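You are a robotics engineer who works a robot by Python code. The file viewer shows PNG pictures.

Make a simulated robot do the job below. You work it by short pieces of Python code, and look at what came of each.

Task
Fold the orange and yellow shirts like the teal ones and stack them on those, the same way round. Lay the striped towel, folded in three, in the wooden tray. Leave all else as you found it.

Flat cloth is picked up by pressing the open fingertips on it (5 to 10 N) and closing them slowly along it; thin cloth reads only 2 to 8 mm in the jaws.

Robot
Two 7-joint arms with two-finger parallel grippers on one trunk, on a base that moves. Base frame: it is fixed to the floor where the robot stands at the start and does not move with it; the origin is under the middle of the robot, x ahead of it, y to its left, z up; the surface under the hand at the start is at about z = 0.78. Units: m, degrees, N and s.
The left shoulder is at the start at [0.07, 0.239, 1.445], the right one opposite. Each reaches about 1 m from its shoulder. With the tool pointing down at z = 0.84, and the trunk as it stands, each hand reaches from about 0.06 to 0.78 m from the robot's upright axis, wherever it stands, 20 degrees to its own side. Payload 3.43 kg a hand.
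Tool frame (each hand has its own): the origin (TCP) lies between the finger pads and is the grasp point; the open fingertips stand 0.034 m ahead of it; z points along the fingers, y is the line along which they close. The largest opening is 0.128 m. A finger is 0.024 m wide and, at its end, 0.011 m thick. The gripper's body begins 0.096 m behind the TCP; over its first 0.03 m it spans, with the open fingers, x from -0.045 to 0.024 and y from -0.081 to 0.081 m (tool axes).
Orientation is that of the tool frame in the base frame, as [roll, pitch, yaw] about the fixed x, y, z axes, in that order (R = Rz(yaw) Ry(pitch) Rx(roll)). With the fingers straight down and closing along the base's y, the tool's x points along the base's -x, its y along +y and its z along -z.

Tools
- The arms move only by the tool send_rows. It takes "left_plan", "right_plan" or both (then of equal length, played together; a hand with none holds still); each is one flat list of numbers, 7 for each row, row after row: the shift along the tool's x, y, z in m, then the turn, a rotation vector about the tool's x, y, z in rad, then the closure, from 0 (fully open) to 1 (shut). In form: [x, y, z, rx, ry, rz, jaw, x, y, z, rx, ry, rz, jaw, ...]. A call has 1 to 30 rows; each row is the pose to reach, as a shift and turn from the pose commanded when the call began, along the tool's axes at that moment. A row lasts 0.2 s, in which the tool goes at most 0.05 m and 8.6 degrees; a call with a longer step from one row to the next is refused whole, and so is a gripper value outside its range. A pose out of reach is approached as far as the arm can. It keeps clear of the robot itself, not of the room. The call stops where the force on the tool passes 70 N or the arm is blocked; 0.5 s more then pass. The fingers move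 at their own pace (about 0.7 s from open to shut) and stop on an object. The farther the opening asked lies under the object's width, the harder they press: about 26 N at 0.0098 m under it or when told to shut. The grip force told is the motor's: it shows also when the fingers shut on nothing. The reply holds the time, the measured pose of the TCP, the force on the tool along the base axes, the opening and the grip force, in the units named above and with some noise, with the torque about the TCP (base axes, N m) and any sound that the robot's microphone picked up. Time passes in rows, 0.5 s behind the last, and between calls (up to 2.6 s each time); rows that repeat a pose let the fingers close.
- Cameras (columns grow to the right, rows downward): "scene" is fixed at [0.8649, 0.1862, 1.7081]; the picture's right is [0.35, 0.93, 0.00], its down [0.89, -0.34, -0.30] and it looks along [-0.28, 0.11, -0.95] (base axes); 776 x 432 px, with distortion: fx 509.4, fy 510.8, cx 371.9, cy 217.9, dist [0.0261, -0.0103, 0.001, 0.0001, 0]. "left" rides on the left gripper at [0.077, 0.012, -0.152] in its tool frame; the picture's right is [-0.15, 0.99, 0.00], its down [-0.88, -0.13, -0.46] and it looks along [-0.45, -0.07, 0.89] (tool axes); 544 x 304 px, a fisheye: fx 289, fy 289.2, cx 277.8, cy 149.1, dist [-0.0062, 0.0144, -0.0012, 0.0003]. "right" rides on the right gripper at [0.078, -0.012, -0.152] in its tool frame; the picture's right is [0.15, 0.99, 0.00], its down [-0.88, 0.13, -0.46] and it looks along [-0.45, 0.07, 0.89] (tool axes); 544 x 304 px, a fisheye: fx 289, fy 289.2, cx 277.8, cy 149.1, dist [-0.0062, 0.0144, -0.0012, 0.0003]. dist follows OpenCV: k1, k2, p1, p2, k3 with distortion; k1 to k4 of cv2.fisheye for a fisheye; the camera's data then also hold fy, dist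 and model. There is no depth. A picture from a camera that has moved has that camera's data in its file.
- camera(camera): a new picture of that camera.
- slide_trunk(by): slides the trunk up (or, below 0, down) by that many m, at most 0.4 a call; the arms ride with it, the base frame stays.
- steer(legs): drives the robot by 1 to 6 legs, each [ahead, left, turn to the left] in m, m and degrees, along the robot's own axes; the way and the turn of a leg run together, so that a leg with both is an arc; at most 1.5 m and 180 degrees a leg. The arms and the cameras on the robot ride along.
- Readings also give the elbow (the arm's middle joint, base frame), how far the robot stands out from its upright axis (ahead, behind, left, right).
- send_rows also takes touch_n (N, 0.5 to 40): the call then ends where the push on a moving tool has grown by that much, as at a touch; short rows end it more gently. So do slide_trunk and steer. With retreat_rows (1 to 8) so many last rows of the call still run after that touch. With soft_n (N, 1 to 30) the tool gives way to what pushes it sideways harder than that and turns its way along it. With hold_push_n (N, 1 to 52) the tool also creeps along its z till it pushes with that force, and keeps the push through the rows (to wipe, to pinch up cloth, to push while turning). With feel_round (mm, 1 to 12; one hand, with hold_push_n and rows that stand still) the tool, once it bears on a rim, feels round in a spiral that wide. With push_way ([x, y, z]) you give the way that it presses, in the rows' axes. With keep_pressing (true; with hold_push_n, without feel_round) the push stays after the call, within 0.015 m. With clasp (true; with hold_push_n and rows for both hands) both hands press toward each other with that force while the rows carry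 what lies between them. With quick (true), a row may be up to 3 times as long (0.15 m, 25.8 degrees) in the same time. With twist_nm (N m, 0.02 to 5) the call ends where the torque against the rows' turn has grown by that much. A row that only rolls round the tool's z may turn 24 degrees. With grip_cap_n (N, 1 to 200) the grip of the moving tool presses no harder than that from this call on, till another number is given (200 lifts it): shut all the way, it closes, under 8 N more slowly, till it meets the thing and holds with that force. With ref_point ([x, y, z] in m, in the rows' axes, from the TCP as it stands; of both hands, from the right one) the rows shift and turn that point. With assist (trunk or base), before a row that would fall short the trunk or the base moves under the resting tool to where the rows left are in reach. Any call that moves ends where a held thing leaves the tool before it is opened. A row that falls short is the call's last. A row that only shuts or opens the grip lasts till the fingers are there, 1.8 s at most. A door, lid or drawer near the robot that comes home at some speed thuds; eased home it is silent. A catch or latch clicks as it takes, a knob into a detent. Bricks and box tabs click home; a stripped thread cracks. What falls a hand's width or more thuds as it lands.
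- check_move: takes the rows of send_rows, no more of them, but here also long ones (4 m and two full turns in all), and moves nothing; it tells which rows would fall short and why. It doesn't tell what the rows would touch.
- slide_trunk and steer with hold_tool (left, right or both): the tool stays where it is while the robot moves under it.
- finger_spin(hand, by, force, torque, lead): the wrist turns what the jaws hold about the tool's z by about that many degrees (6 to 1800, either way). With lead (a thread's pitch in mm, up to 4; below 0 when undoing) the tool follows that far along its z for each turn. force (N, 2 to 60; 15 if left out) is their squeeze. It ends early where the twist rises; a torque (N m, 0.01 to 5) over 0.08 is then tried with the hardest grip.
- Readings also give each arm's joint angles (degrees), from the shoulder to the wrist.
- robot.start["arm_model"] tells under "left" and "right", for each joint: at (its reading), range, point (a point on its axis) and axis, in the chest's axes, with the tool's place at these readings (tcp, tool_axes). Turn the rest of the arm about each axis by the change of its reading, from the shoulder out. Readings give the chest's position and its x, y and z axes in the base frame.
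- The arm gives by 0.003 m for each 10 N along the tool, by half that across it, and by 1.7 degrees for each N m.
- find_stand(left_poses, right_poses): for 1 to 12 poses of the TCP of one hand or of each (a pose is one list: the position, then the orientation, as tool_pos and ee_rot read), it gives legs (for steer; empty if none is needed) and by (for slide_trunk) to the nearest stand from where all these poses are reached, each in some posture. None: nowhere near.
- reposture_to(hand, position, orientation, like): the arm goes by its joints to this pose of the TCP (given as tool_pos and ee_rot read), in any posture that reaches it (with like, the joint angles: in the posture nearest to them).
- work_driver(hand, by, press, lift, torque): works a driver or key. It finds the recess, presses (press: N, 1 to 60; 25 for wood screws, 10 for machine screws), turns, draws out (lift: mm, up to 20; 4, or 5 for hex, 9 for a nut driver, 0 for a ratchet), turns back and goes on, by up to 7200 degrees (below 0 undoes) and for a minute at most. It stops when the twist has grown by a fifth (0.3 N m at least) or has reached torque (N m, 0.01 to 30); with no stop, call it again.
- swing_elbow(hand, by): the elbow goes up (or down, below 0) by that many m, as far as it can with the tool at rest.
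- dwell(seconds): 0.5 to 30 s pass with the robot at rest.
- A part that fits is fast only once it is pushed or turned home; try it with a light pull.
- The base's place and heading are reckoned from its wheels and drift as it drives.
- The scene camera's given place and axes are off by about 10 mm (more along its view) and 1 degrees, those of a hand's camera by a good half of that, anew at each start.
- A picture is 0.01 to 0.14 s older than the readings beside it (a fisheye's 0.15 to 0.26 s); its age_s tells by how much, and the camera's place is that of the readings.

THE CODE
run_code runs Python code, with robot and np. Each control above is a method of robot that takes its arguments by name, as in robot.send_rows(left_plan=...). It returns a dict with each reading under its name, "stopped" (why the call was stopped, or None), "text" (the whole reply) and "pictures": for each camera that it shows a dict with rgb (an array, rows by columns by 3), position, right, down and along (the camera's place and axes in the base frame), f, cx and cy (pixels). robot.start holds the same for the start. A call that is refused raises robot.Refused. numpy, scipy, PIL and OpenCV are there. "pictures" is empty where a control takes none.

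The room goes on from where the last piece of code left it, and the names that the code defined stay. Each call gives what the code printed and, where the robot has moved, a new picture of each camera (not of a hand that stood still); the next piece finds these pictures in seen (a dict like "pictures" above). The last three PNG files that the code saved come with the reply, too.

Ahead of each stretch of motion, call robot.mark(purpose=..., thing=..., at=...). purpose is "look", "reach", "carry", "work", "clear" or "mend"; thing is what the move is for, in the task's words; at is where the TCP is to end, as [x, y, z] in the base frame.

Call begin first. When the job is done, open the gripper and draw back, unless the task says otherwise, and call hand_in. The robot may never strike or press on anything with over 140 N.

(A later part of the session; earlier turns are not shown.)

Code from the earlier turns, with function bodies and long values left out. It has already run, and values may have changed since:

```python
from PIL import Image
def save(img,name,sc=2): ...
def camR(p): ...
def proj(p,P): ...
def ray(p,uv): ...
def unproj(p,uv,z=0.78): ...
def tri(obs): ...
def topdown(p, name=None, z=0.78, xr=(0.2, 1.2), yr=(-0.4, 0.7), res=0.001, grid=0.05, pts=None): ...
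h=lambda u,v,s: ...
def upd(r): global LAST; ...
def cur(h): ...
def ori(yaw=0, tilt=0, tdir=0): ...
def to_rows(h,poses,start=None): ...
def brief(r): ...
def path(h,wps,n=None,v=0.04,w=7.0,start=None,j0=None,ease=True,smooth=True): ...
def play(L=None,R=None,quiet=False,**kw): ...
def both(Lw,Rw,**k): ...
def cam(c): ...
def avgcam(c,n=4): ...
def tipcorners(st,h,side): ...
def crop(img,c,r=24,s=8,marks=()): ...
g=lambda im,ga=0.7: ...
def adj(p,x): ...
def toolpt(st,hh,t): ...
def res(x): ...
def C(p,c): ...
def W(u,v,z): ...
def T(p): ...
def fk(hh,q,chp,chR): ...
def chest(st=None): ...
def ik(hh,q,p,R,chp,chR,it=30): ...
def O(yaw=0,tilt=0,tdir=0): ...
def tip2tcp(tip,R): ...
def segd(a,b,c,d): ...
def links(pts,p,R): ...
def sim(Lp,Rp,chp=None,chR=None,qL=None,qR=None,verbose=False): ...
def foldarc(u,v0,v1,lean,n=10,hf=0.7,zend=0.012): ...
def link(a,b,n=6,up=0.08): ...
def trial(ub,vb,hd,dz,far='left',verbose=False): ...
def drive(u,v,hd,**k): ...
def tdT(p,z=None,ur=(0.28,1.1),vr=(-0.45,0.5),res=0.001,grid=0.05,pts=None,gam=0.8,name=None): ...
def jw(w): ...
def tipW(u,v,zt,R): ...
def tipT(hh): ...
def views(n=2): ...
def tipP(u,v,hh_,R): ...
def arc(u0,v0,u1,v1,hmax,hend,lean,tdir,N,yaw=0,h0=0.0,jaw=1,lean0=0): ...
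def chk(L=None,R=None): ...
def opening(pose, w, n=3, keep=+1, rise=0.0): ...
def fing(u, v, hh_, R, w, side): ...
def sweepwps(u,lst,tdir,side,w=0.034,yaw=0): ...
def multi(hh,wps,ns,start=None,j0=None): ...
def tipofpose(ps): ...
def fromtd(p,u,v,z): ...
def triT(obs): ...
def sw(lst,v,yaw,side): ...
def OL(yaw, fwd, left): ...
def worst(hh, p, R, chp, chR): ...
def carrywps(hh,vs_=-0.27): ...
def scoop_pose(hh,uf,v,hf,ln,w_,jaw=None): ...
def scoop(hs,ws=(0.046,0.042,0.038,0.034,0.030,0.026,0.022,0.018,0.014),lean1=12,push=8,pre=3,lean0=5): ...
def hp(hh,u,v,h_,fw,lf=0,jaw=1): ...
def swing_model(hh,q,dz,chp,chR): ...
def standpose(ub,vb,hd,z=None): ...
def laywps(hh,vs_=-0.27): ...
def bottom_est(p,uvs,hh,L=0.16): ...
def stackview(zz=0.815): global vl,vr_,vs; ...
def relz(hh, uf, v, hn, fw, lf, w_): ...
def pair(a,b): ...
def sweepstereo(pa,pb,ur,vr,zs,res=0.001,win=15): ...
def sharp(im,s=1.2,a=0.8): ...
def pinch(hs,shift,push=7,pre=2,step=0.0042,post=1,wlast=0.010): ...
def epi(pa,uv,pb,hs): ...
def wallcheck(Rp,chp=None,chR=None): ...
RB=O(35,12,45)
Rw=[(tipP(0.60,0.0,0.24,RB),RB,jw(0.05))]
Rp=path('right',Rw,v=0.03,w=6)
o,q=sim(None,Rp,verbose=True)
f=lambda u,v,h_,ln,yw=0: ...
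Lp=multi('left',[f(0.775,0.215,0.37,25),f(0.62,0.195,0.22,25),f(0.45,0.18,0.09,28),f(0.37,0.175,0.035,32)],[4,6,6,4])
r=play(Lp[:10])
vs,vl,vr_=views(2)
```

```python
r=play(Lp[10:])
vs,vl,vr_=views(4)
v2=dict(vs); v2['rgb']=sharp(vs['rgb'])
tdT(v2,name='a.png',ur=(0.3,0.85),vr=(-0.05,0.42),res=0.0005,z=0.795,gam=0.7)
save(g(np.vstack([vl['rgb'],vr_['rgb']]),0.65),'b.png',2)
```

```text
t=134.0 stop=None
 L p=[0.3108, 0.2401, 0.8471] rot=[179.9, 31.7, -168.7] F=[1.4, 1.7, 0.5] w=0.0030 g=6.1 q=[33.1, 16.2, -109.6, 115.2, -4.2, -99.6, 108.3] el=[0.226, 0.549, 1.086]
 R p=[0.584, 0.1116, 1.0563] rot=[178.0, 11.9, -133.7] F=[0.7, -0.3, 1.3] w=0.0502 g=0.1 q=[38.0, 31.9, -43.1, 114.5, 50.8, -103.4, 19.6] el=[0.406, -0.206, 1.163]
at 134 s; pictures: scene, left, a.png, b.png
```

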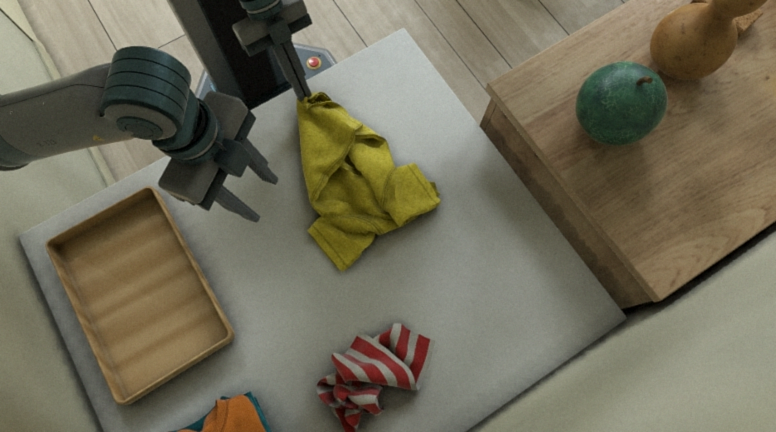

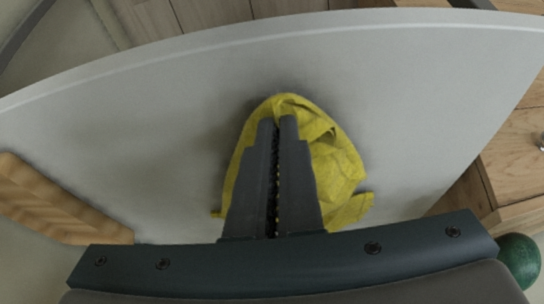

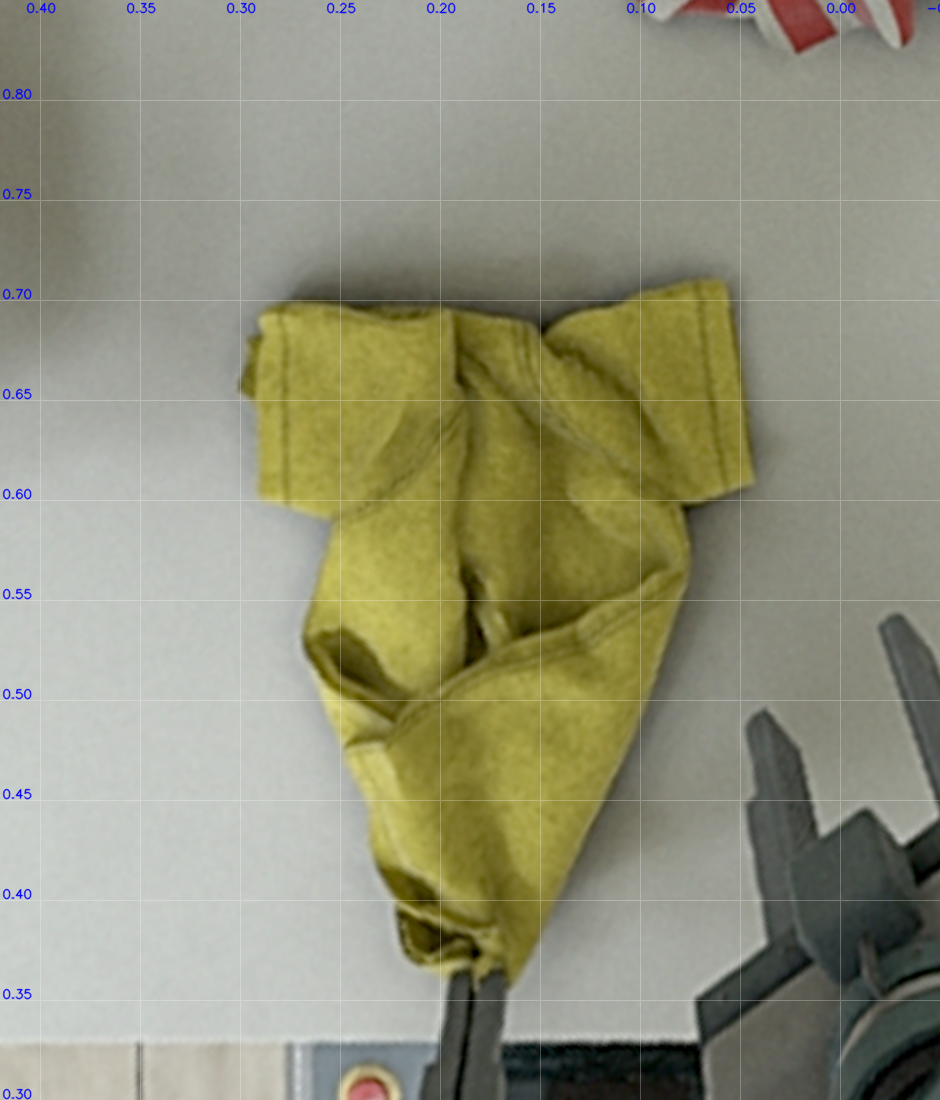

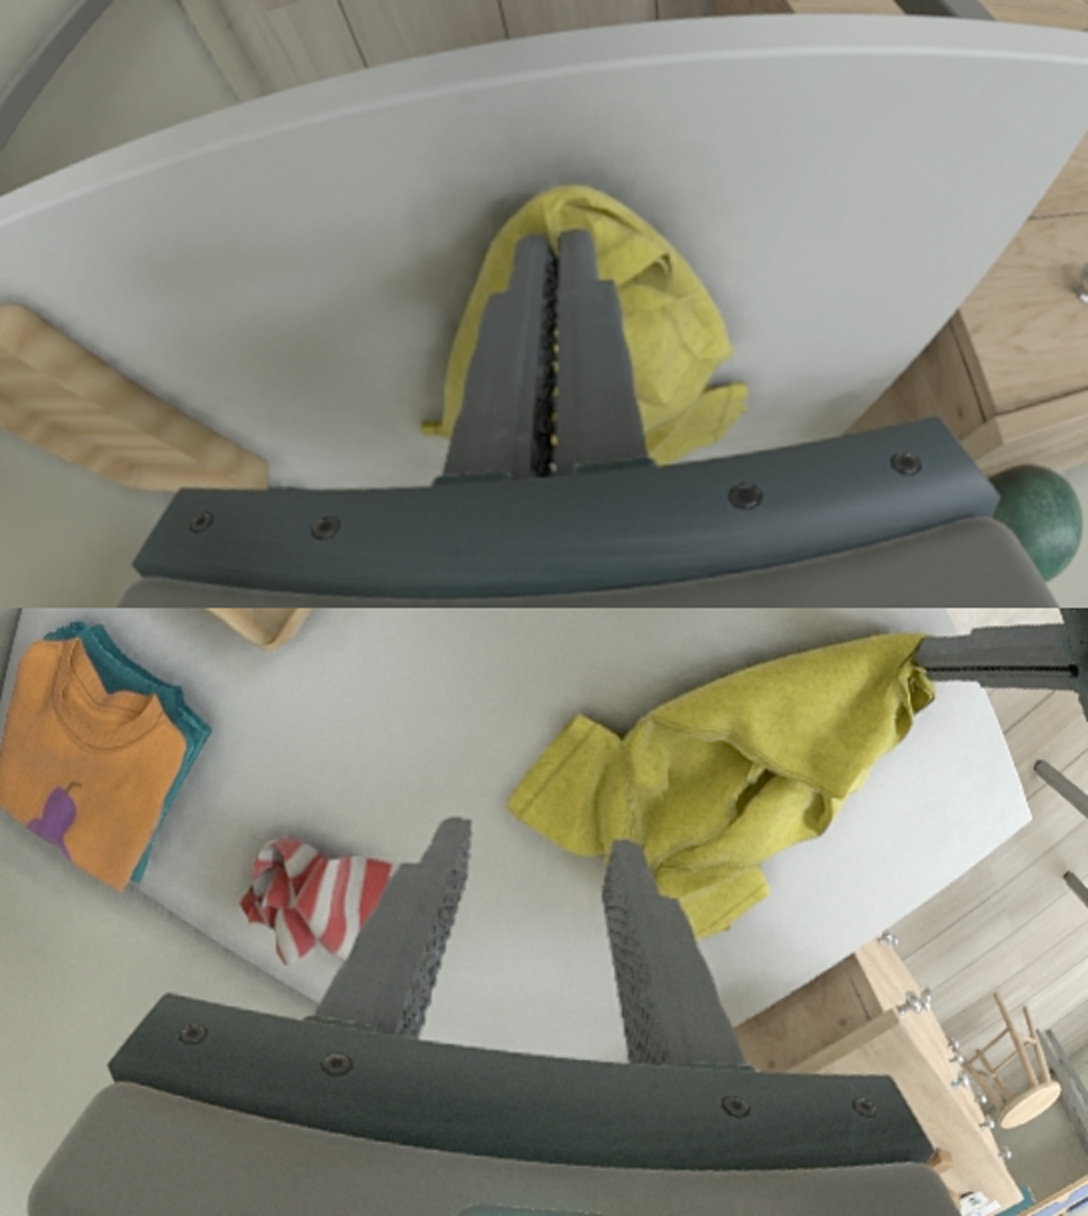

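```python
Lw=[(tipP(0.365,0.175,0.04,O(0,30,0)),O(0,30,0),jw(0.035)),(tipP(0.36,0.20,0.10,O(-15,22,0)),O(-15,22,0),None),(tipP(0.47,0.37,0.15,O(-95,0,0)),O(-95,0,0),None)]
Lp=multi('left',Lw,[2,3,11])
RBp=O(118)
Rp=multi('right',[(tipP(0.56,0.06,0.2,O(70,6,45)),O(70,6,45),None),(tipP(0.49,0.18,0.11,RBp),RBp,jw(0.032))],[6,10])
chk(Lp,Rp); print(sim(Lp,Rp)[0],wallcheck(Rp).min())
robot.mark(purpose='reach',thing='yellow shirt',at=list(Rp[-1][0]))
r=play(Lp,Rp); print('right elbow',T(r['right_elbow']).round(3))
vs,vl,vr_=views(4)
v2=dict(vs); v2['rgb']=sharp(vs['rgb'])
Image.fromarray(np.hstack([tdT(p_,ur=(0.33,0.62),vr=(0.08,0.3),res=0.0004,z=0.81,gam=0.65,grid=0.02) for p_ in(v2,vl,vr_)])).save('a.png')
save(g(np.vstack([vl['rgb'],vr_['rgb']]),0.65),'b.png',2)
```

```text
every row is in reach
{'eL': 0.0, 'eR': 0.0, 'gap': 0.075, 'wall': 0.093, 'back': 0.41, 'lim': 9.561, 'body': 0.014} -0.337
t=138.6 stop=None
 L p=[0.3882, 0.4546, 0.9656] rot=[179.8, 0.1, 96.4] F=[0.4, -0.1, -0.4] w=0.0350 g=0.1 q=[83.2, 39.3, -126.1, 123.0, 60.0, -60.6, -1.3] el=[0.315, 0.732, 1.383]
 R p=[0.4461, 0.2741, 0.9257] rot=[179.7, 0.1, -51.2] F=[0.9, 0.4, 1.1] w=0.0320 g=0.1 q=[45.9, 14.4, -80.1, 102.2, 47.9, -95.6, -35.7] el=[0.437, -0.065, 1.153]
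right elbow [ 0.416 -0.149  1.153]
at 139 s; pictures: scene, right, left, a.png, b.png
```

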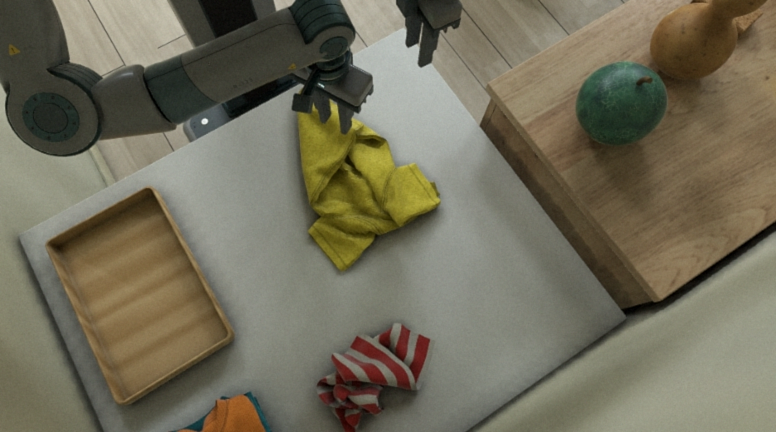

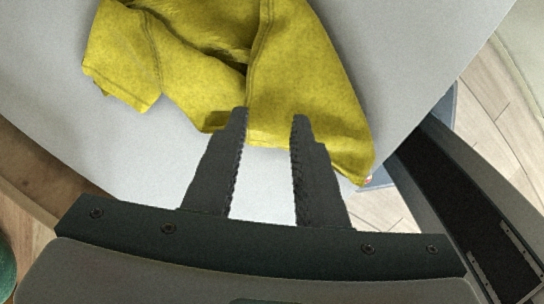

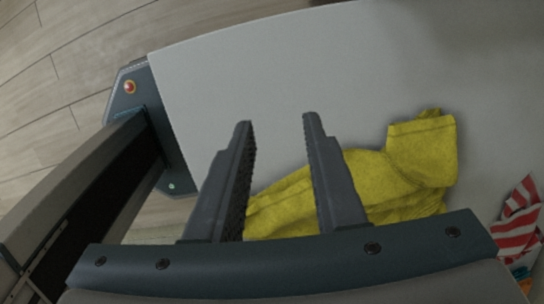

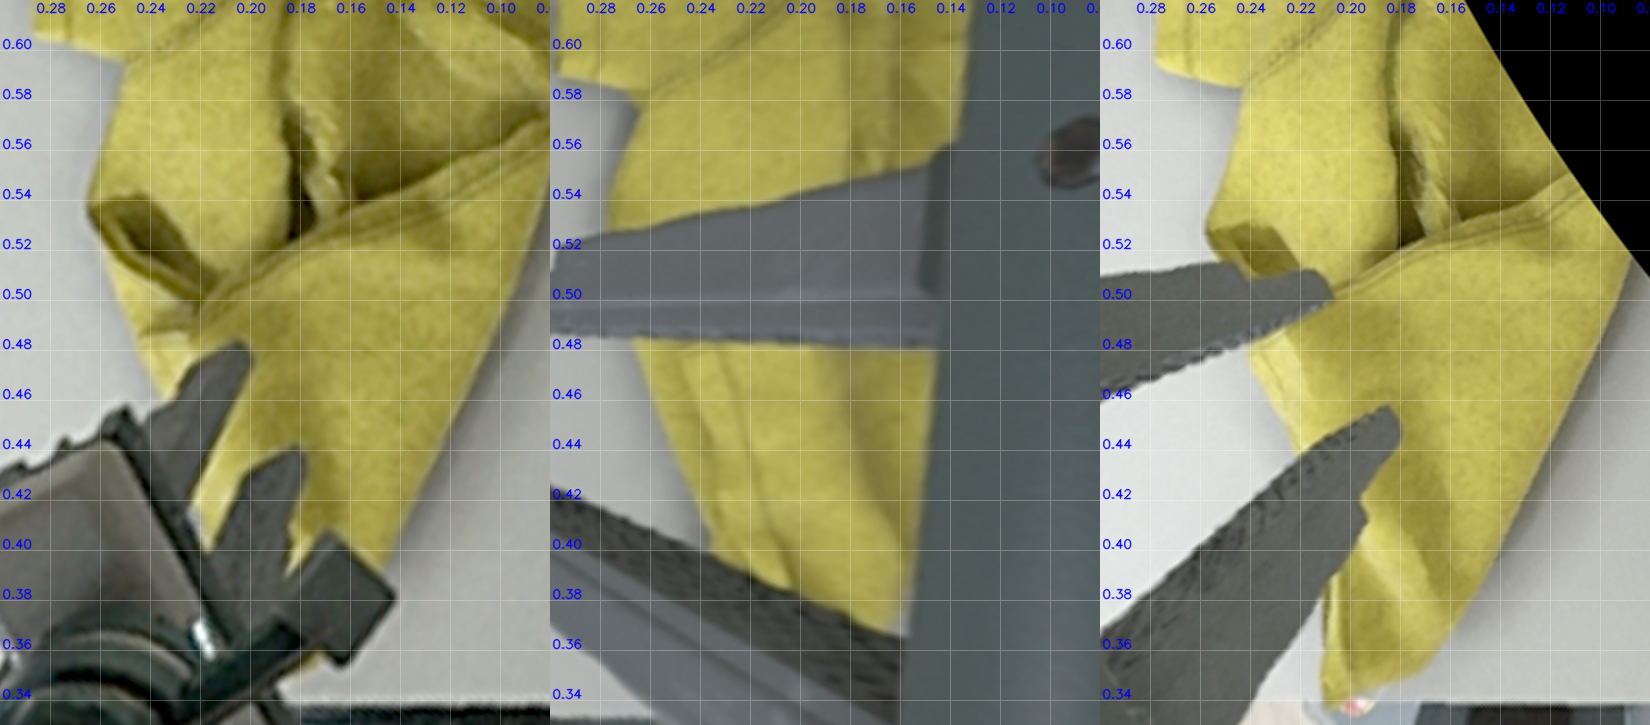

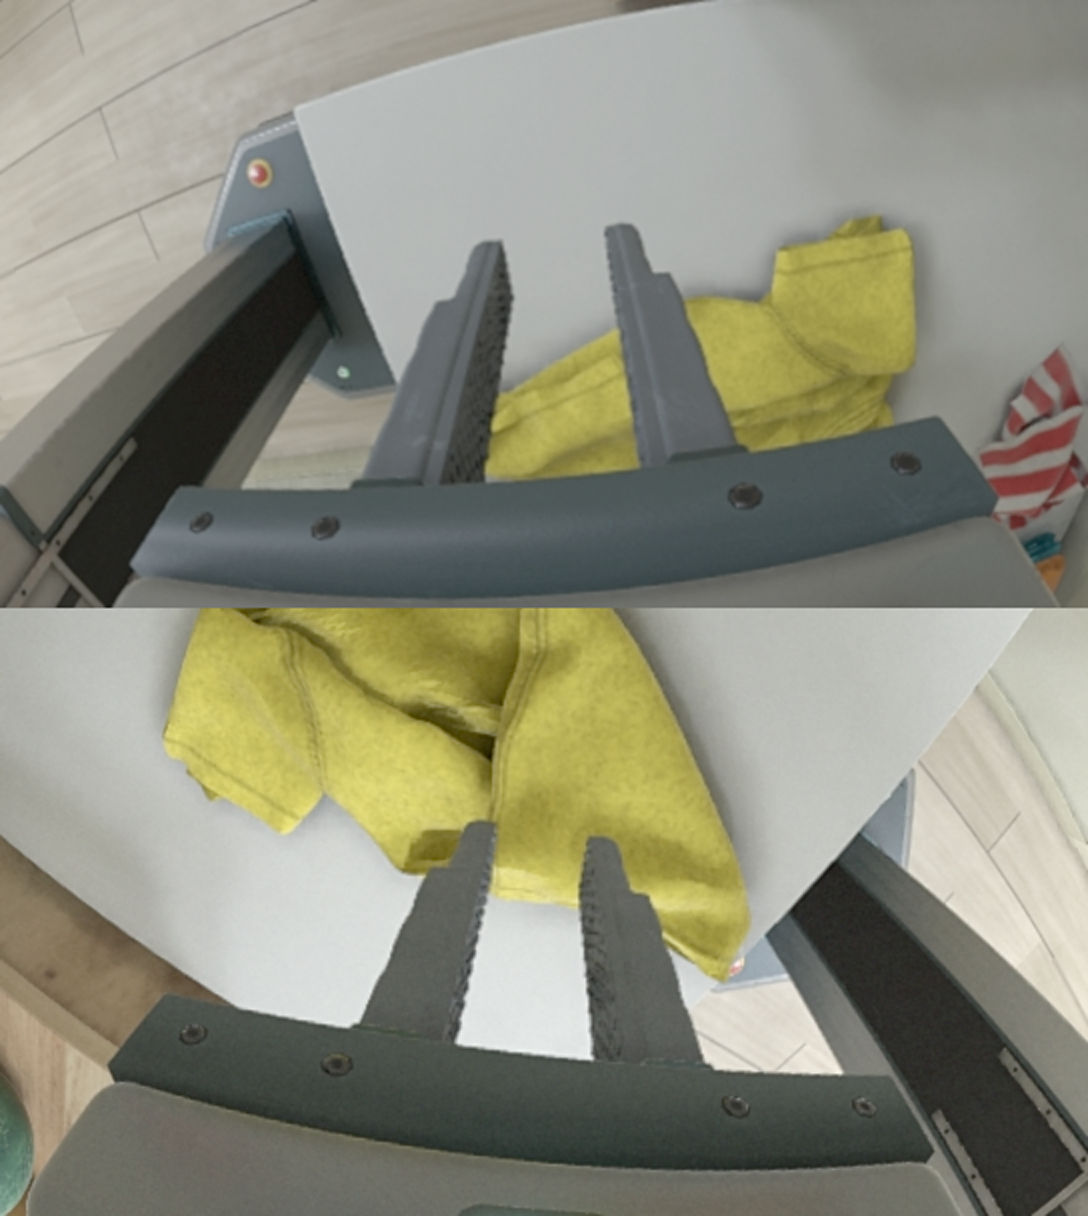

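```python
RBp=O(114)
Rp=multi('right',[(tipP(0.473,0.216,0.045,RBp),RBp,jw(0.028)),(tipP(0.473,0.217,0.010,RBp),RBp,None)],[3,3])
robot.mark(purpose='reach',thing='yellow shirt',at=list(Rp[-1][0]))
r=play(None,Rp)
v0=C(cam('right'),'right')
robot.mark(purpose='work',thing='yellow shirt',at=list(Rp[-1][0]))
r=pinch(['right'],{},push=5,pre=3)
vs,vl,vr_=views(2)
save(g(np.hstack([v0['rgb'][30:200,170:370],vr_['rgb'][30:200,170:370]]),0.75),'a.png',4)
```

```text
t=140.3 stop=None
 L p=[0.3878, 0.4551, 0.9658] rot=[179.8, 0.1, 96.4] F=[0.6, 0.3, 0.2] w=0.0350 g=0.1 q=[83.2, 39.4, -126.1, 123.0, 60.1, -60.6, -1.4] el=[0.315, 0.732, 1.383]
 R p=[0.4216, 0.3058, 0.8279] rot=[179.9, -0.1, -54.2] F=[0.5, 0.1, 3.6] w=0.0281 g=0.0 q=[39.6, 8.7, -84.1, 88.2, 40.2, -85.8, -35.7] el=[0.397, -0.029, 1.115]
t=147.8 stop=None
 L p=[0.3877, 0.455, 0.9658] rot=[179.8, 0.1, 96.4] F=[0.6, 0.3, -0.1] w=0.0350 g=0.0 q=[83.2, 39.4, -126.1, 123.0, 60.1, -60.5, -1.4] el=[0.315, 0.732, 1.383]
 R p=[0.4208, 0.3058, 0.8249] rot=[-179.8, 0.1, -54.2] F=[0.1, 0.0, 4.9] w=0.0030 g=4.7 q=[39.3, 8.7, -84.2, 88.1, 39.8, -85.2, -35.8] el=[0.396, -0.03, 1.114]
right tip [0.4726 0.2175 0.0084]
at 148 s; pictures: scene, right, a.png
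```

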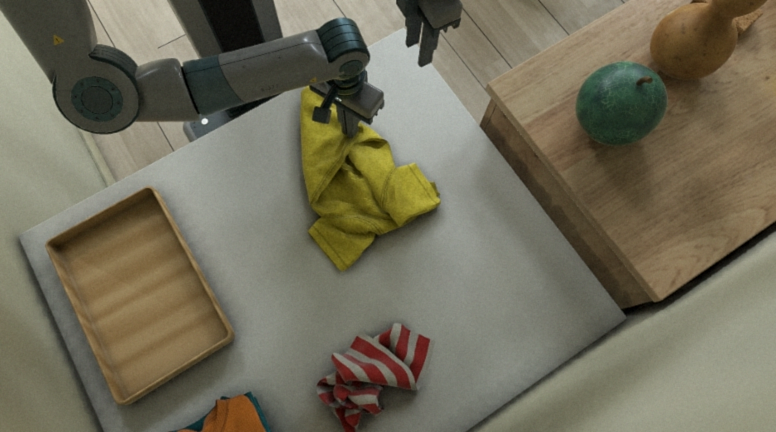

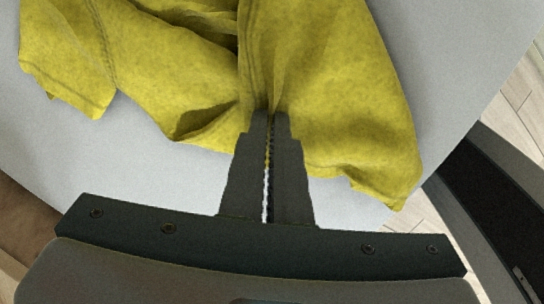

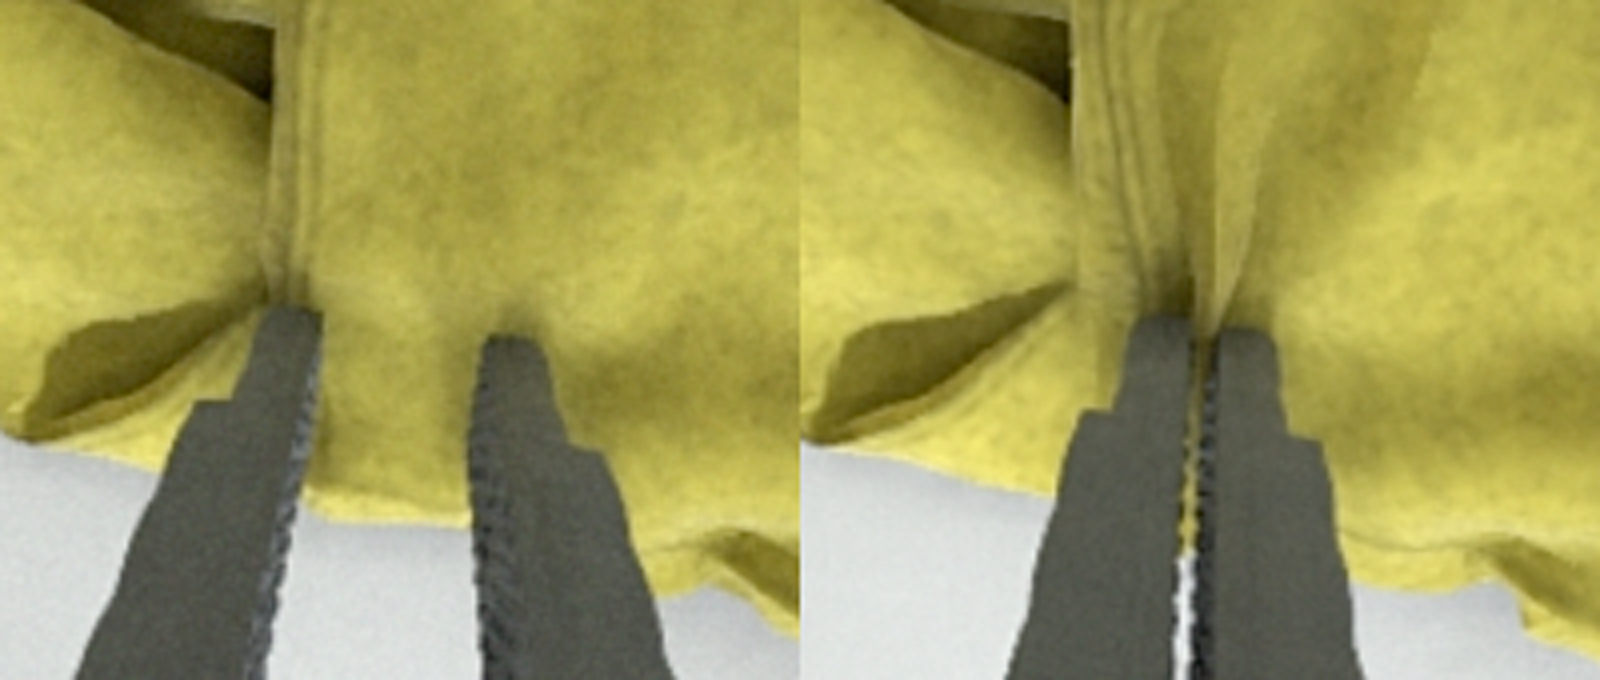

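```python
f=lambda u,v,h_,yw,ln=0,td=0:(tipP(u,v,h_,O(yw,ln,td)),O(yw,ln,td),1)
Rp=multi('right',[f(0.465,0.19,0.075,100),f(0.43,0.10,0.115,62),f(0.39,0.02,0.07,25)],[3,5,5])
chk(None,Rp); print(sim(None,Rp)[0],wallcheck(Rp).min())
robot.mark(purpose='work',thing='yellow shirt',at=list(Rp[-1][0]))
r=play(None,Rp); print('right elbow',T(r['right_elbow']).round(3))
vs,vl,vr_=views(4)
v2=dict(vs); v2['rgb']=sharp(vs['rgb'])
tdT(v2,name='a.png',ur=(0.3,0.78),vr=(-0.05,0.38),res=0.00045,z=0.795,gam=0.7)
save(g(np.vstack([vl['rgb'],vr_['rgb']]),0.65),'b.png',2)
```

```text
every row is in reach
{'eL': 0.0, 'eR': 0.0, 'gap': 0.059, 'wall': 0.096, 'back': 0.509, 'lim': 9.605, 'body': 0.183} -0.311
t=150.8 stop=None
 L p=[0.3877, 0.4539, 0.9662] rot=[179.8, 0.0, 96.4] F=[0.7, -0.2, 0.0] w=0.0350 g=0.1 q=[83.1, 39.3, -126.1, 122.8, 60.1, -60.4, -1.5] el=[0.315, 0.732, 1.384]
 R p=[0.3782, 0.0949, 0.8861] rot=[-179.8, -0.2, -143.7] F=[0.8, 0.3, 0.9] w=0.0026 g=4.5 q=[17.7, 32.7, -60.0, 122.0, 31.8, -100.3, 41.7] el=[0.288, -0.23, 1.091]
right elbow [ 0.237 -0.282  1.091]
at 151 s; pictures: scene, right, a.png, b.png
```

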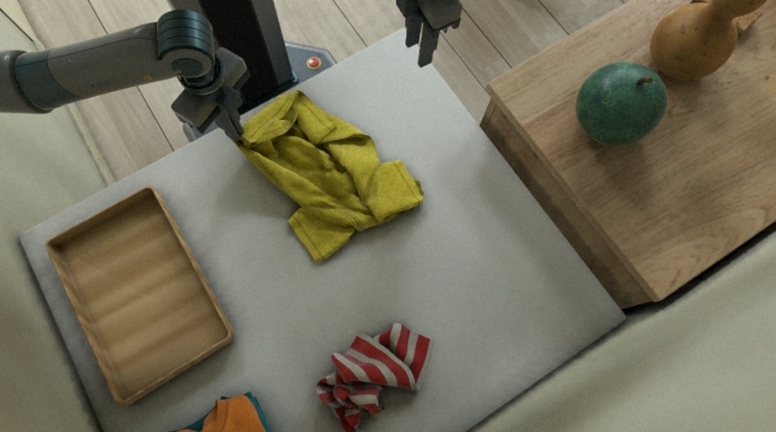

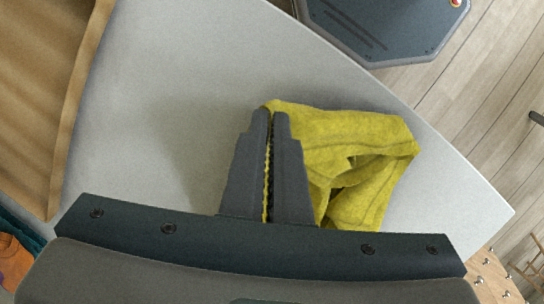

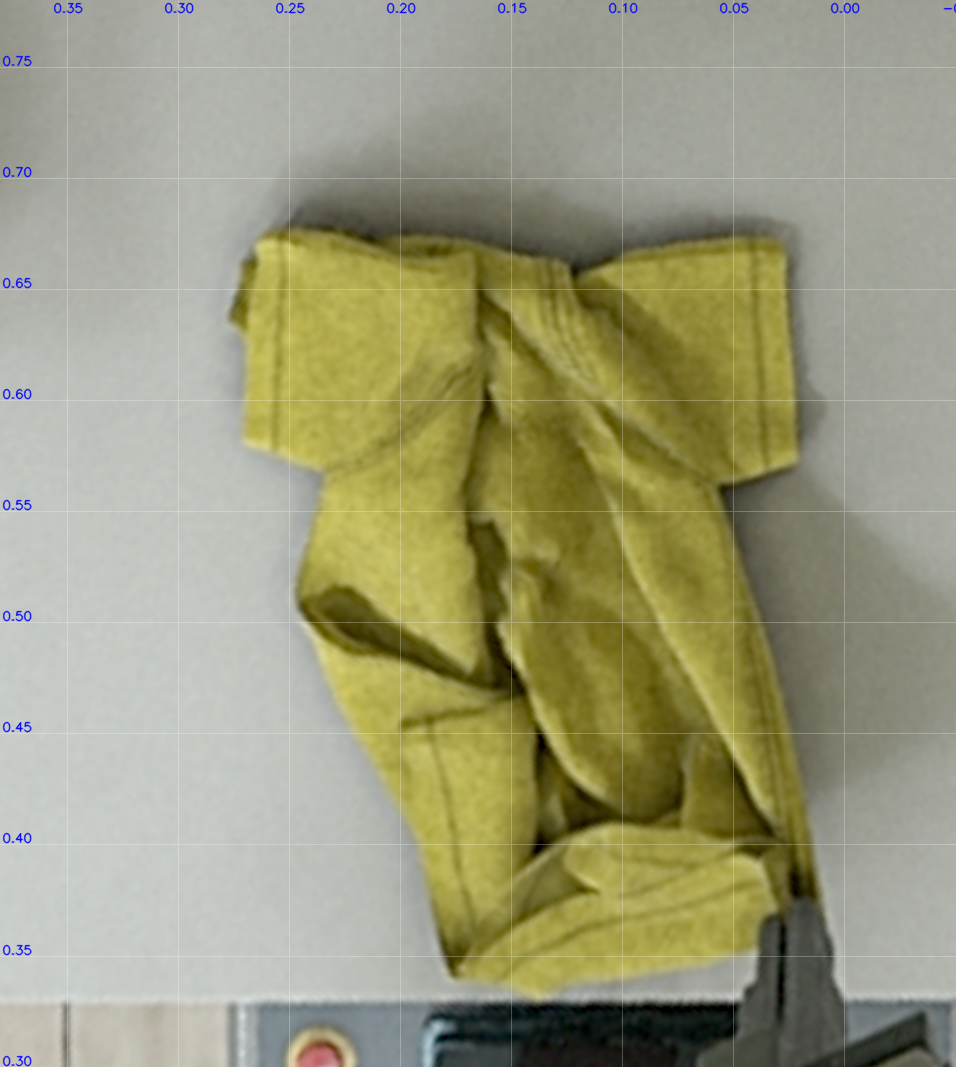

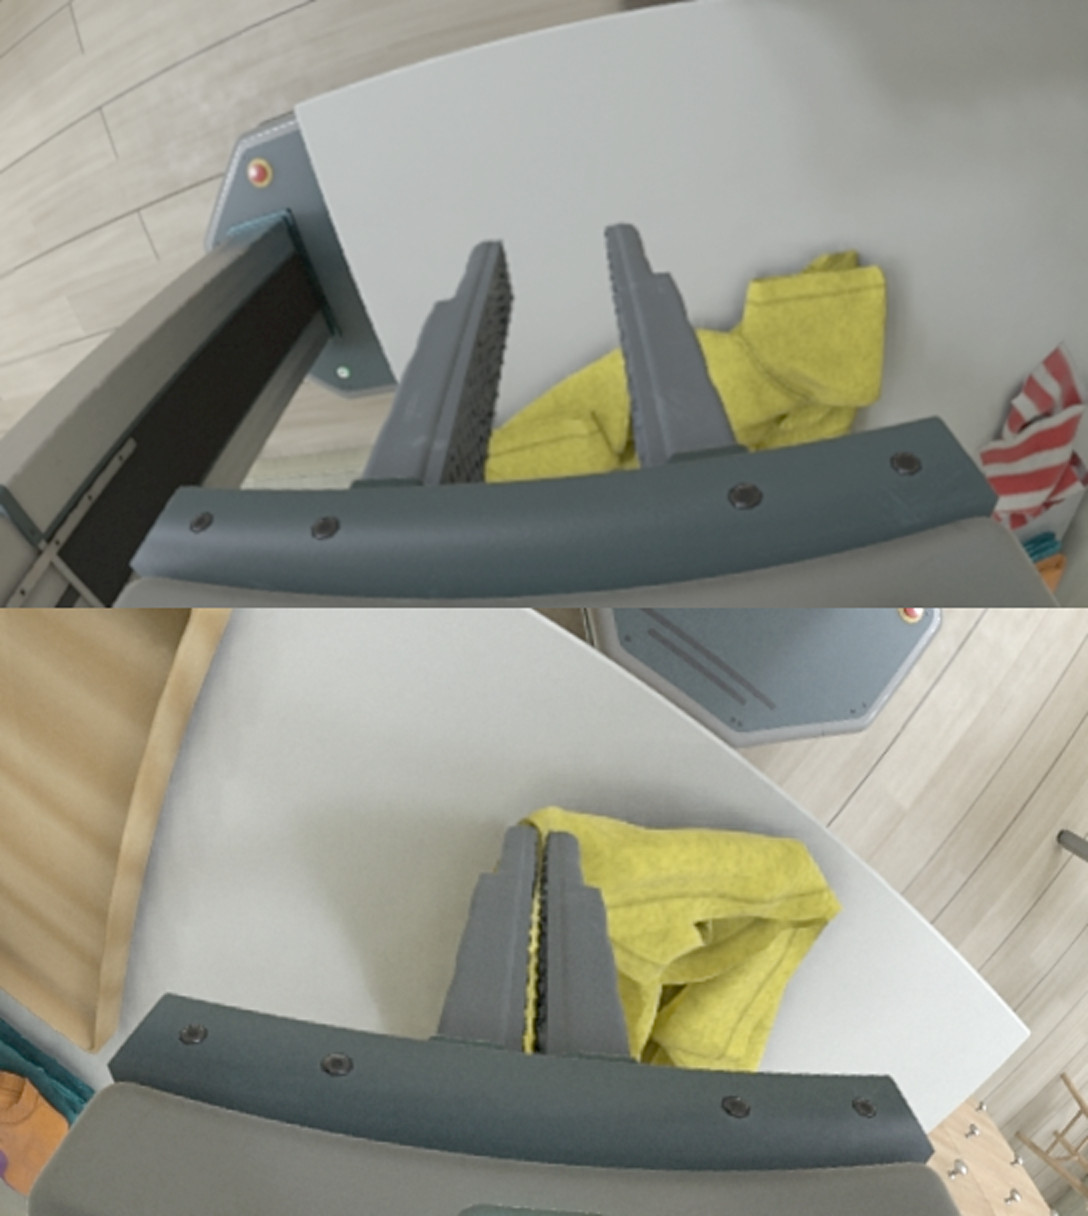

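```python
print(triT([(vs,fromtd(vs,0.453,0.199,0.795)),(vl,(293,208))]))
RAp=O(-78)
Lp=path('left',[(tipP(0.44,0.20,0.09,RAp),RAp,jw(0.028)),(tipP(0.437,0.18,0.05,RAp),RAp,None)])
chk(Lp); print(len(Lp),sim(Lp,None)[0])
robot.mark(purpose='reach',thing='yellow shirt',at=list(tipP(0.437,0.18,0.008,RAp)))
r=play(Lp)
vs,vl,vr_=views(3)
Image.fromarray(np.hstack([tdT(p_,ur=(0.33,0.55),vr=(0.08,0.26),res=0.00033,z=0.80,gam=0.65,grid=0.02) for p_ in(vs,vl,vr_)])).save('a.png')
```

```text
(array([0.453 , 0.1972, 0.0182]), [array([-1. , -0.9]), array([ 1.4, -1.1])])
every row is in reach
7 {'eL': 0.0, 'eR': 0.0, 'gap': 0.022, 'wall': 0.086, 'back': 0.504, 'lim': 14.7, 'body': 0.181}
t=153.7 stop=None
 L p=[0.3939, 0.2631, 0.8663] rot=[-179.8, 0.0, 113.3] F=[0.0, 0.3, 0.2] w=0.0281 g=0.1 q=[66.0, 13.7, -119.1, 105.2, 55.3, -66.0, 27.4] el=[0.386, 0.565, 1.257]
 R p=[0.3786, 0.0945, 0.8856] rot=[-179.8, -0.2, -143.6] F=[0.4, 0.6, 0.8] w=0.0026 g=4.5 q=[17.7, 32.7, -60.1, 122.0, 31.7, -100.4, 41.6] el=[0.289, -0.23, 1.091]
at 154 s; pictures: scene, left, a.png
```

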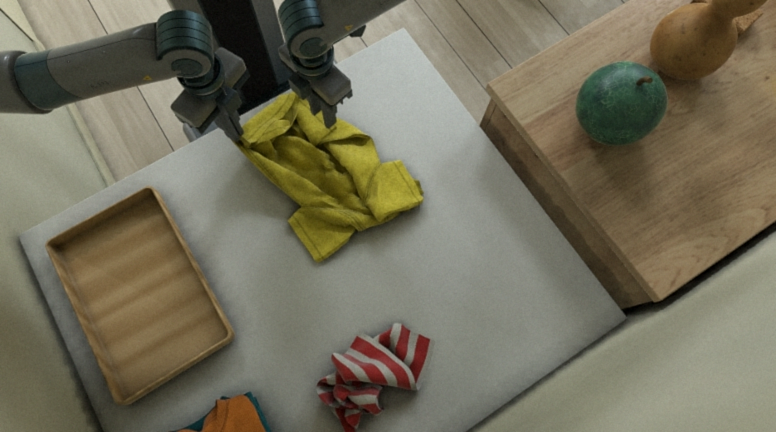

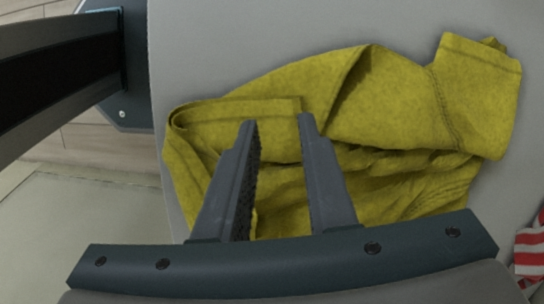

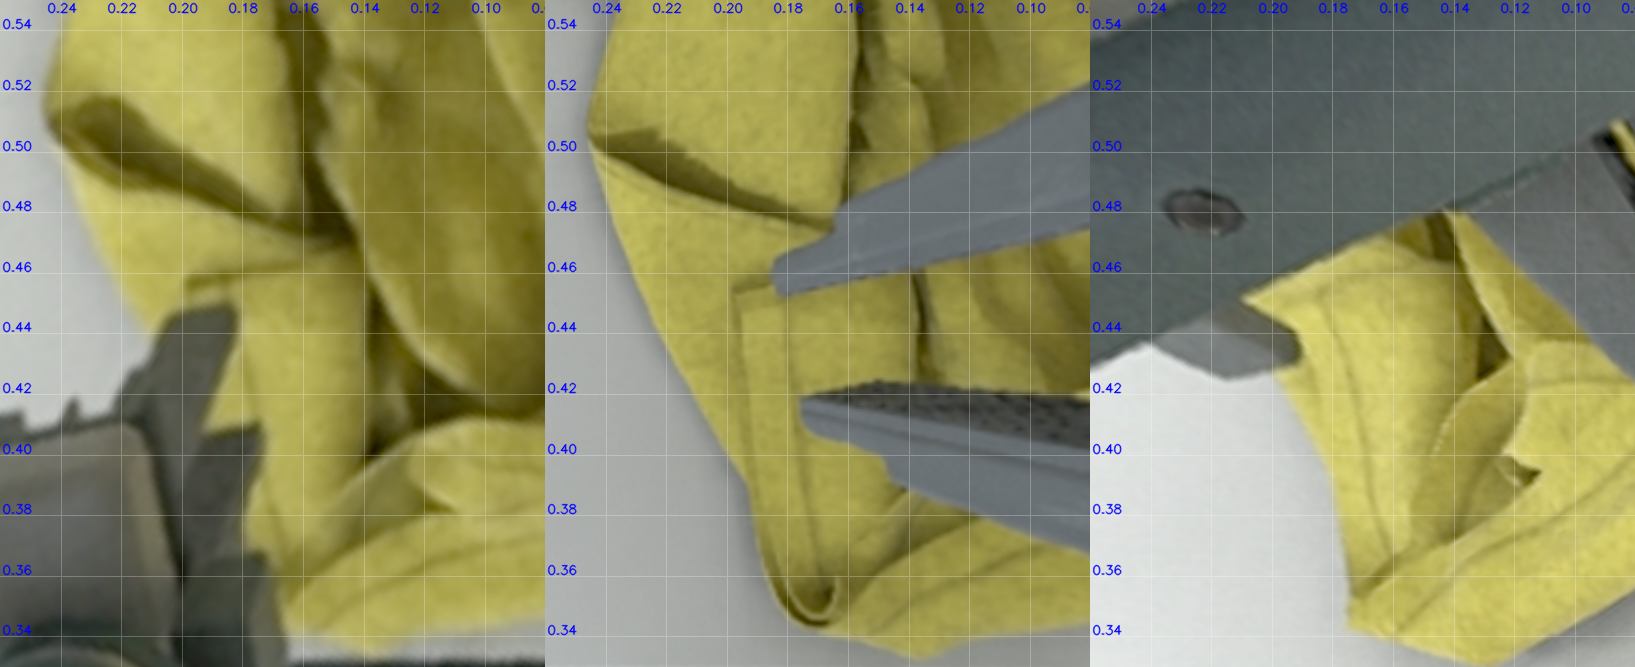

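```python
RAp=O(-82)
Lp=multi('left',[(tipP(0.436,0.181,0.009,RAp),RAp,None)],[3])
r=play(Lp,quiet=True); print(r['left_ft_force'])
robot.mark(purpose='work',thing='yellow shirt',at=list(Lp[-1][0]))
r=pinch(['left'],{'left':[-0.008,0,0]},push=6,pre=2)
vs,vl,vr_=views(2)
save(g(vl['rgb'][30:220,150:400],0.65),'a.png',4)
```

```text
[0.1, 0.7, 0.9]
t=156.8 stop=None
 L p=[0.3845, 0.2617, 0.822] rot=[179.5, -0.1, 109.2] F=[2.8, 1.2, 4.1] w=0.0026 g=6.5 q=[62.0, 12.3, -121.3, 100.3, 51.3, -63.3, 23.6] el=[0.375, 0.553, 1.23]
 R p=[0.3785, 0.0945, 0.8856] rot=[-179.8, -0.2, -143.6] F=[0.5, 0.5, 0.7] w=0.0026 g=4.3 q=[17.7, 32.7, -60.1, 122.0, 31.7, -100.4, 41.6] el=[0.289, -0.23, 1.091]
left tip [0.4286 0.1814 0.0055]
at 157 s; pictures: scene, left, a.png
```

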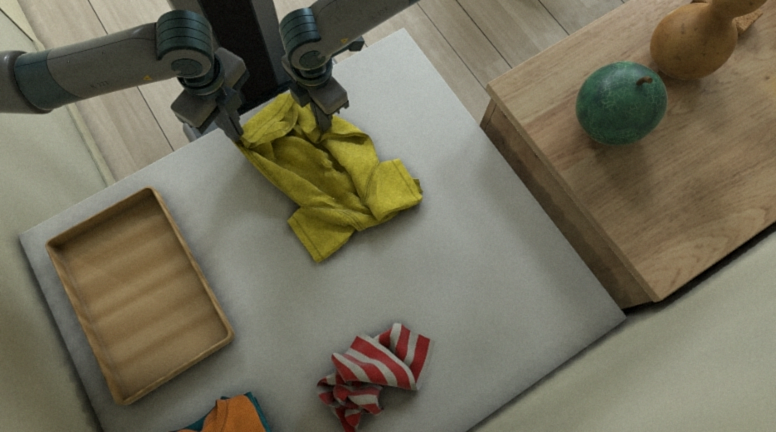

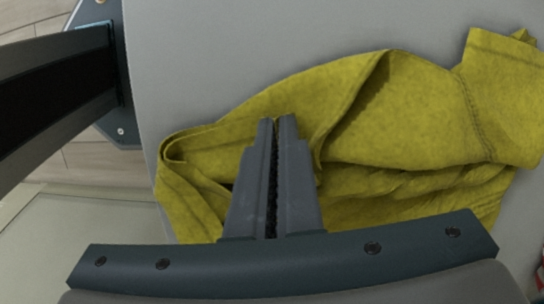

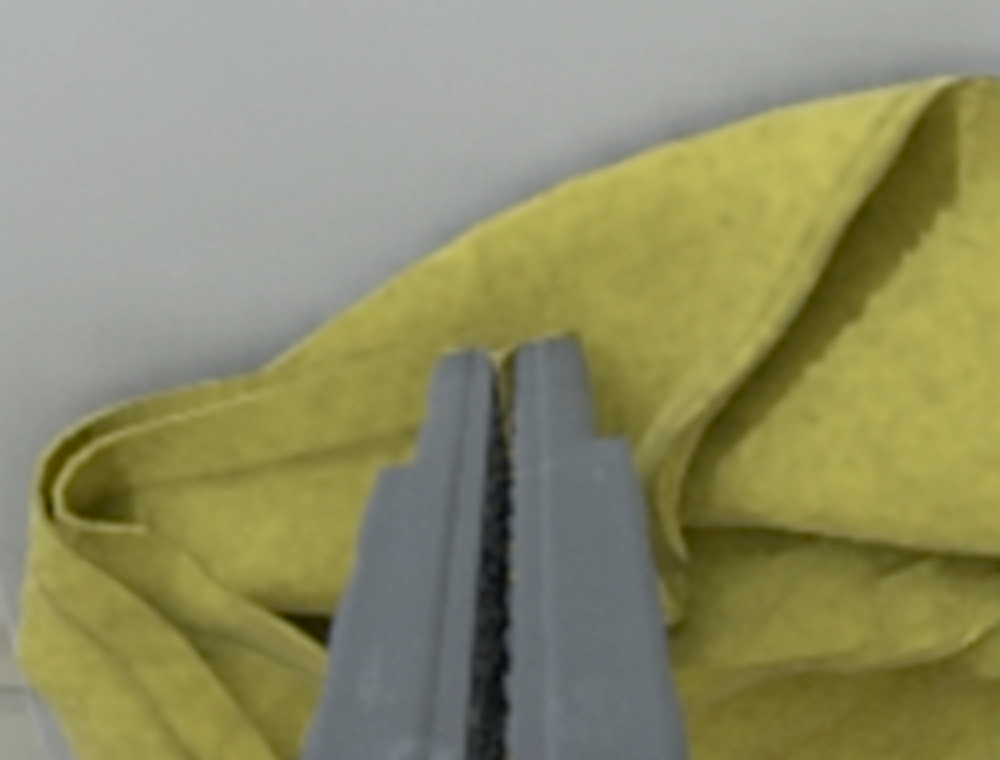

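```python
Lp=multi('left',[f(0.44,0.205,0.07,-62),f(0.50,0.275,0.2,-22,6),f(0.58,0.29,0.30,0,12)],[3,6,4])
Rp=multi('right',[f(0.40,0.025,0.09,20),f(0.49,0.045,0.2,8,6),f(0.58,0.055,0.30,0,12)],[3,6,4])
chk(Lp,Rp); print(sim(Lp,Rp)[0],wallcheck(Rp).min())
robot.mark(purpose='work',thing='yellow shirt',at=list(f(0.76,0.29,0.5,0,25)[0]))
r=play(Lp,Rp); print('right elbow',T(r['right_elbow']).round(3))
vs,vl,vr_=views(2)
save(g(sharp(vs['rgb'][30:300,230:530]),0.65),'a.png',4)
save(g(np.vstack([vl['rgb'],vr_['rgb']]),0.65),'b.png',2)
```

```text
every row is in reach
{'eL': 0.0, 'eR': 0.0, 'gap': 0.026, 'wall': 0.091, 'back': 0.458, 'lim': 2.889, 'body': 0.182} -0.311
t=160.8 stop=None
 L p=[0.5054, 0.3978, 1.1117] rot=[-179.7, 11.8, -168.7] F=[0.2, 0.4, -0.2] w=0.0026 g=5.5 q=[79.0, 35.4, -93.2, 121.6, 65.4, -85.8, 87.8] el=[0.339, 0.706, 1.372]
 R p=[0.5509, 0.1656, 1.1154] rot=[179.9, 12.0, -169.1] F=[0.6, -0.1, 0.5] w=0.0026 g=4.3 q=[62.9, 31.3, -72.5, 121.2, 58.9, -102.1, 81.6] el=[0.497, -0.176, 1.279]
right elbow [ 0.453 -0.27   1.279]
at 161 s; pictures: scene, right, left, a.png, b.png
```

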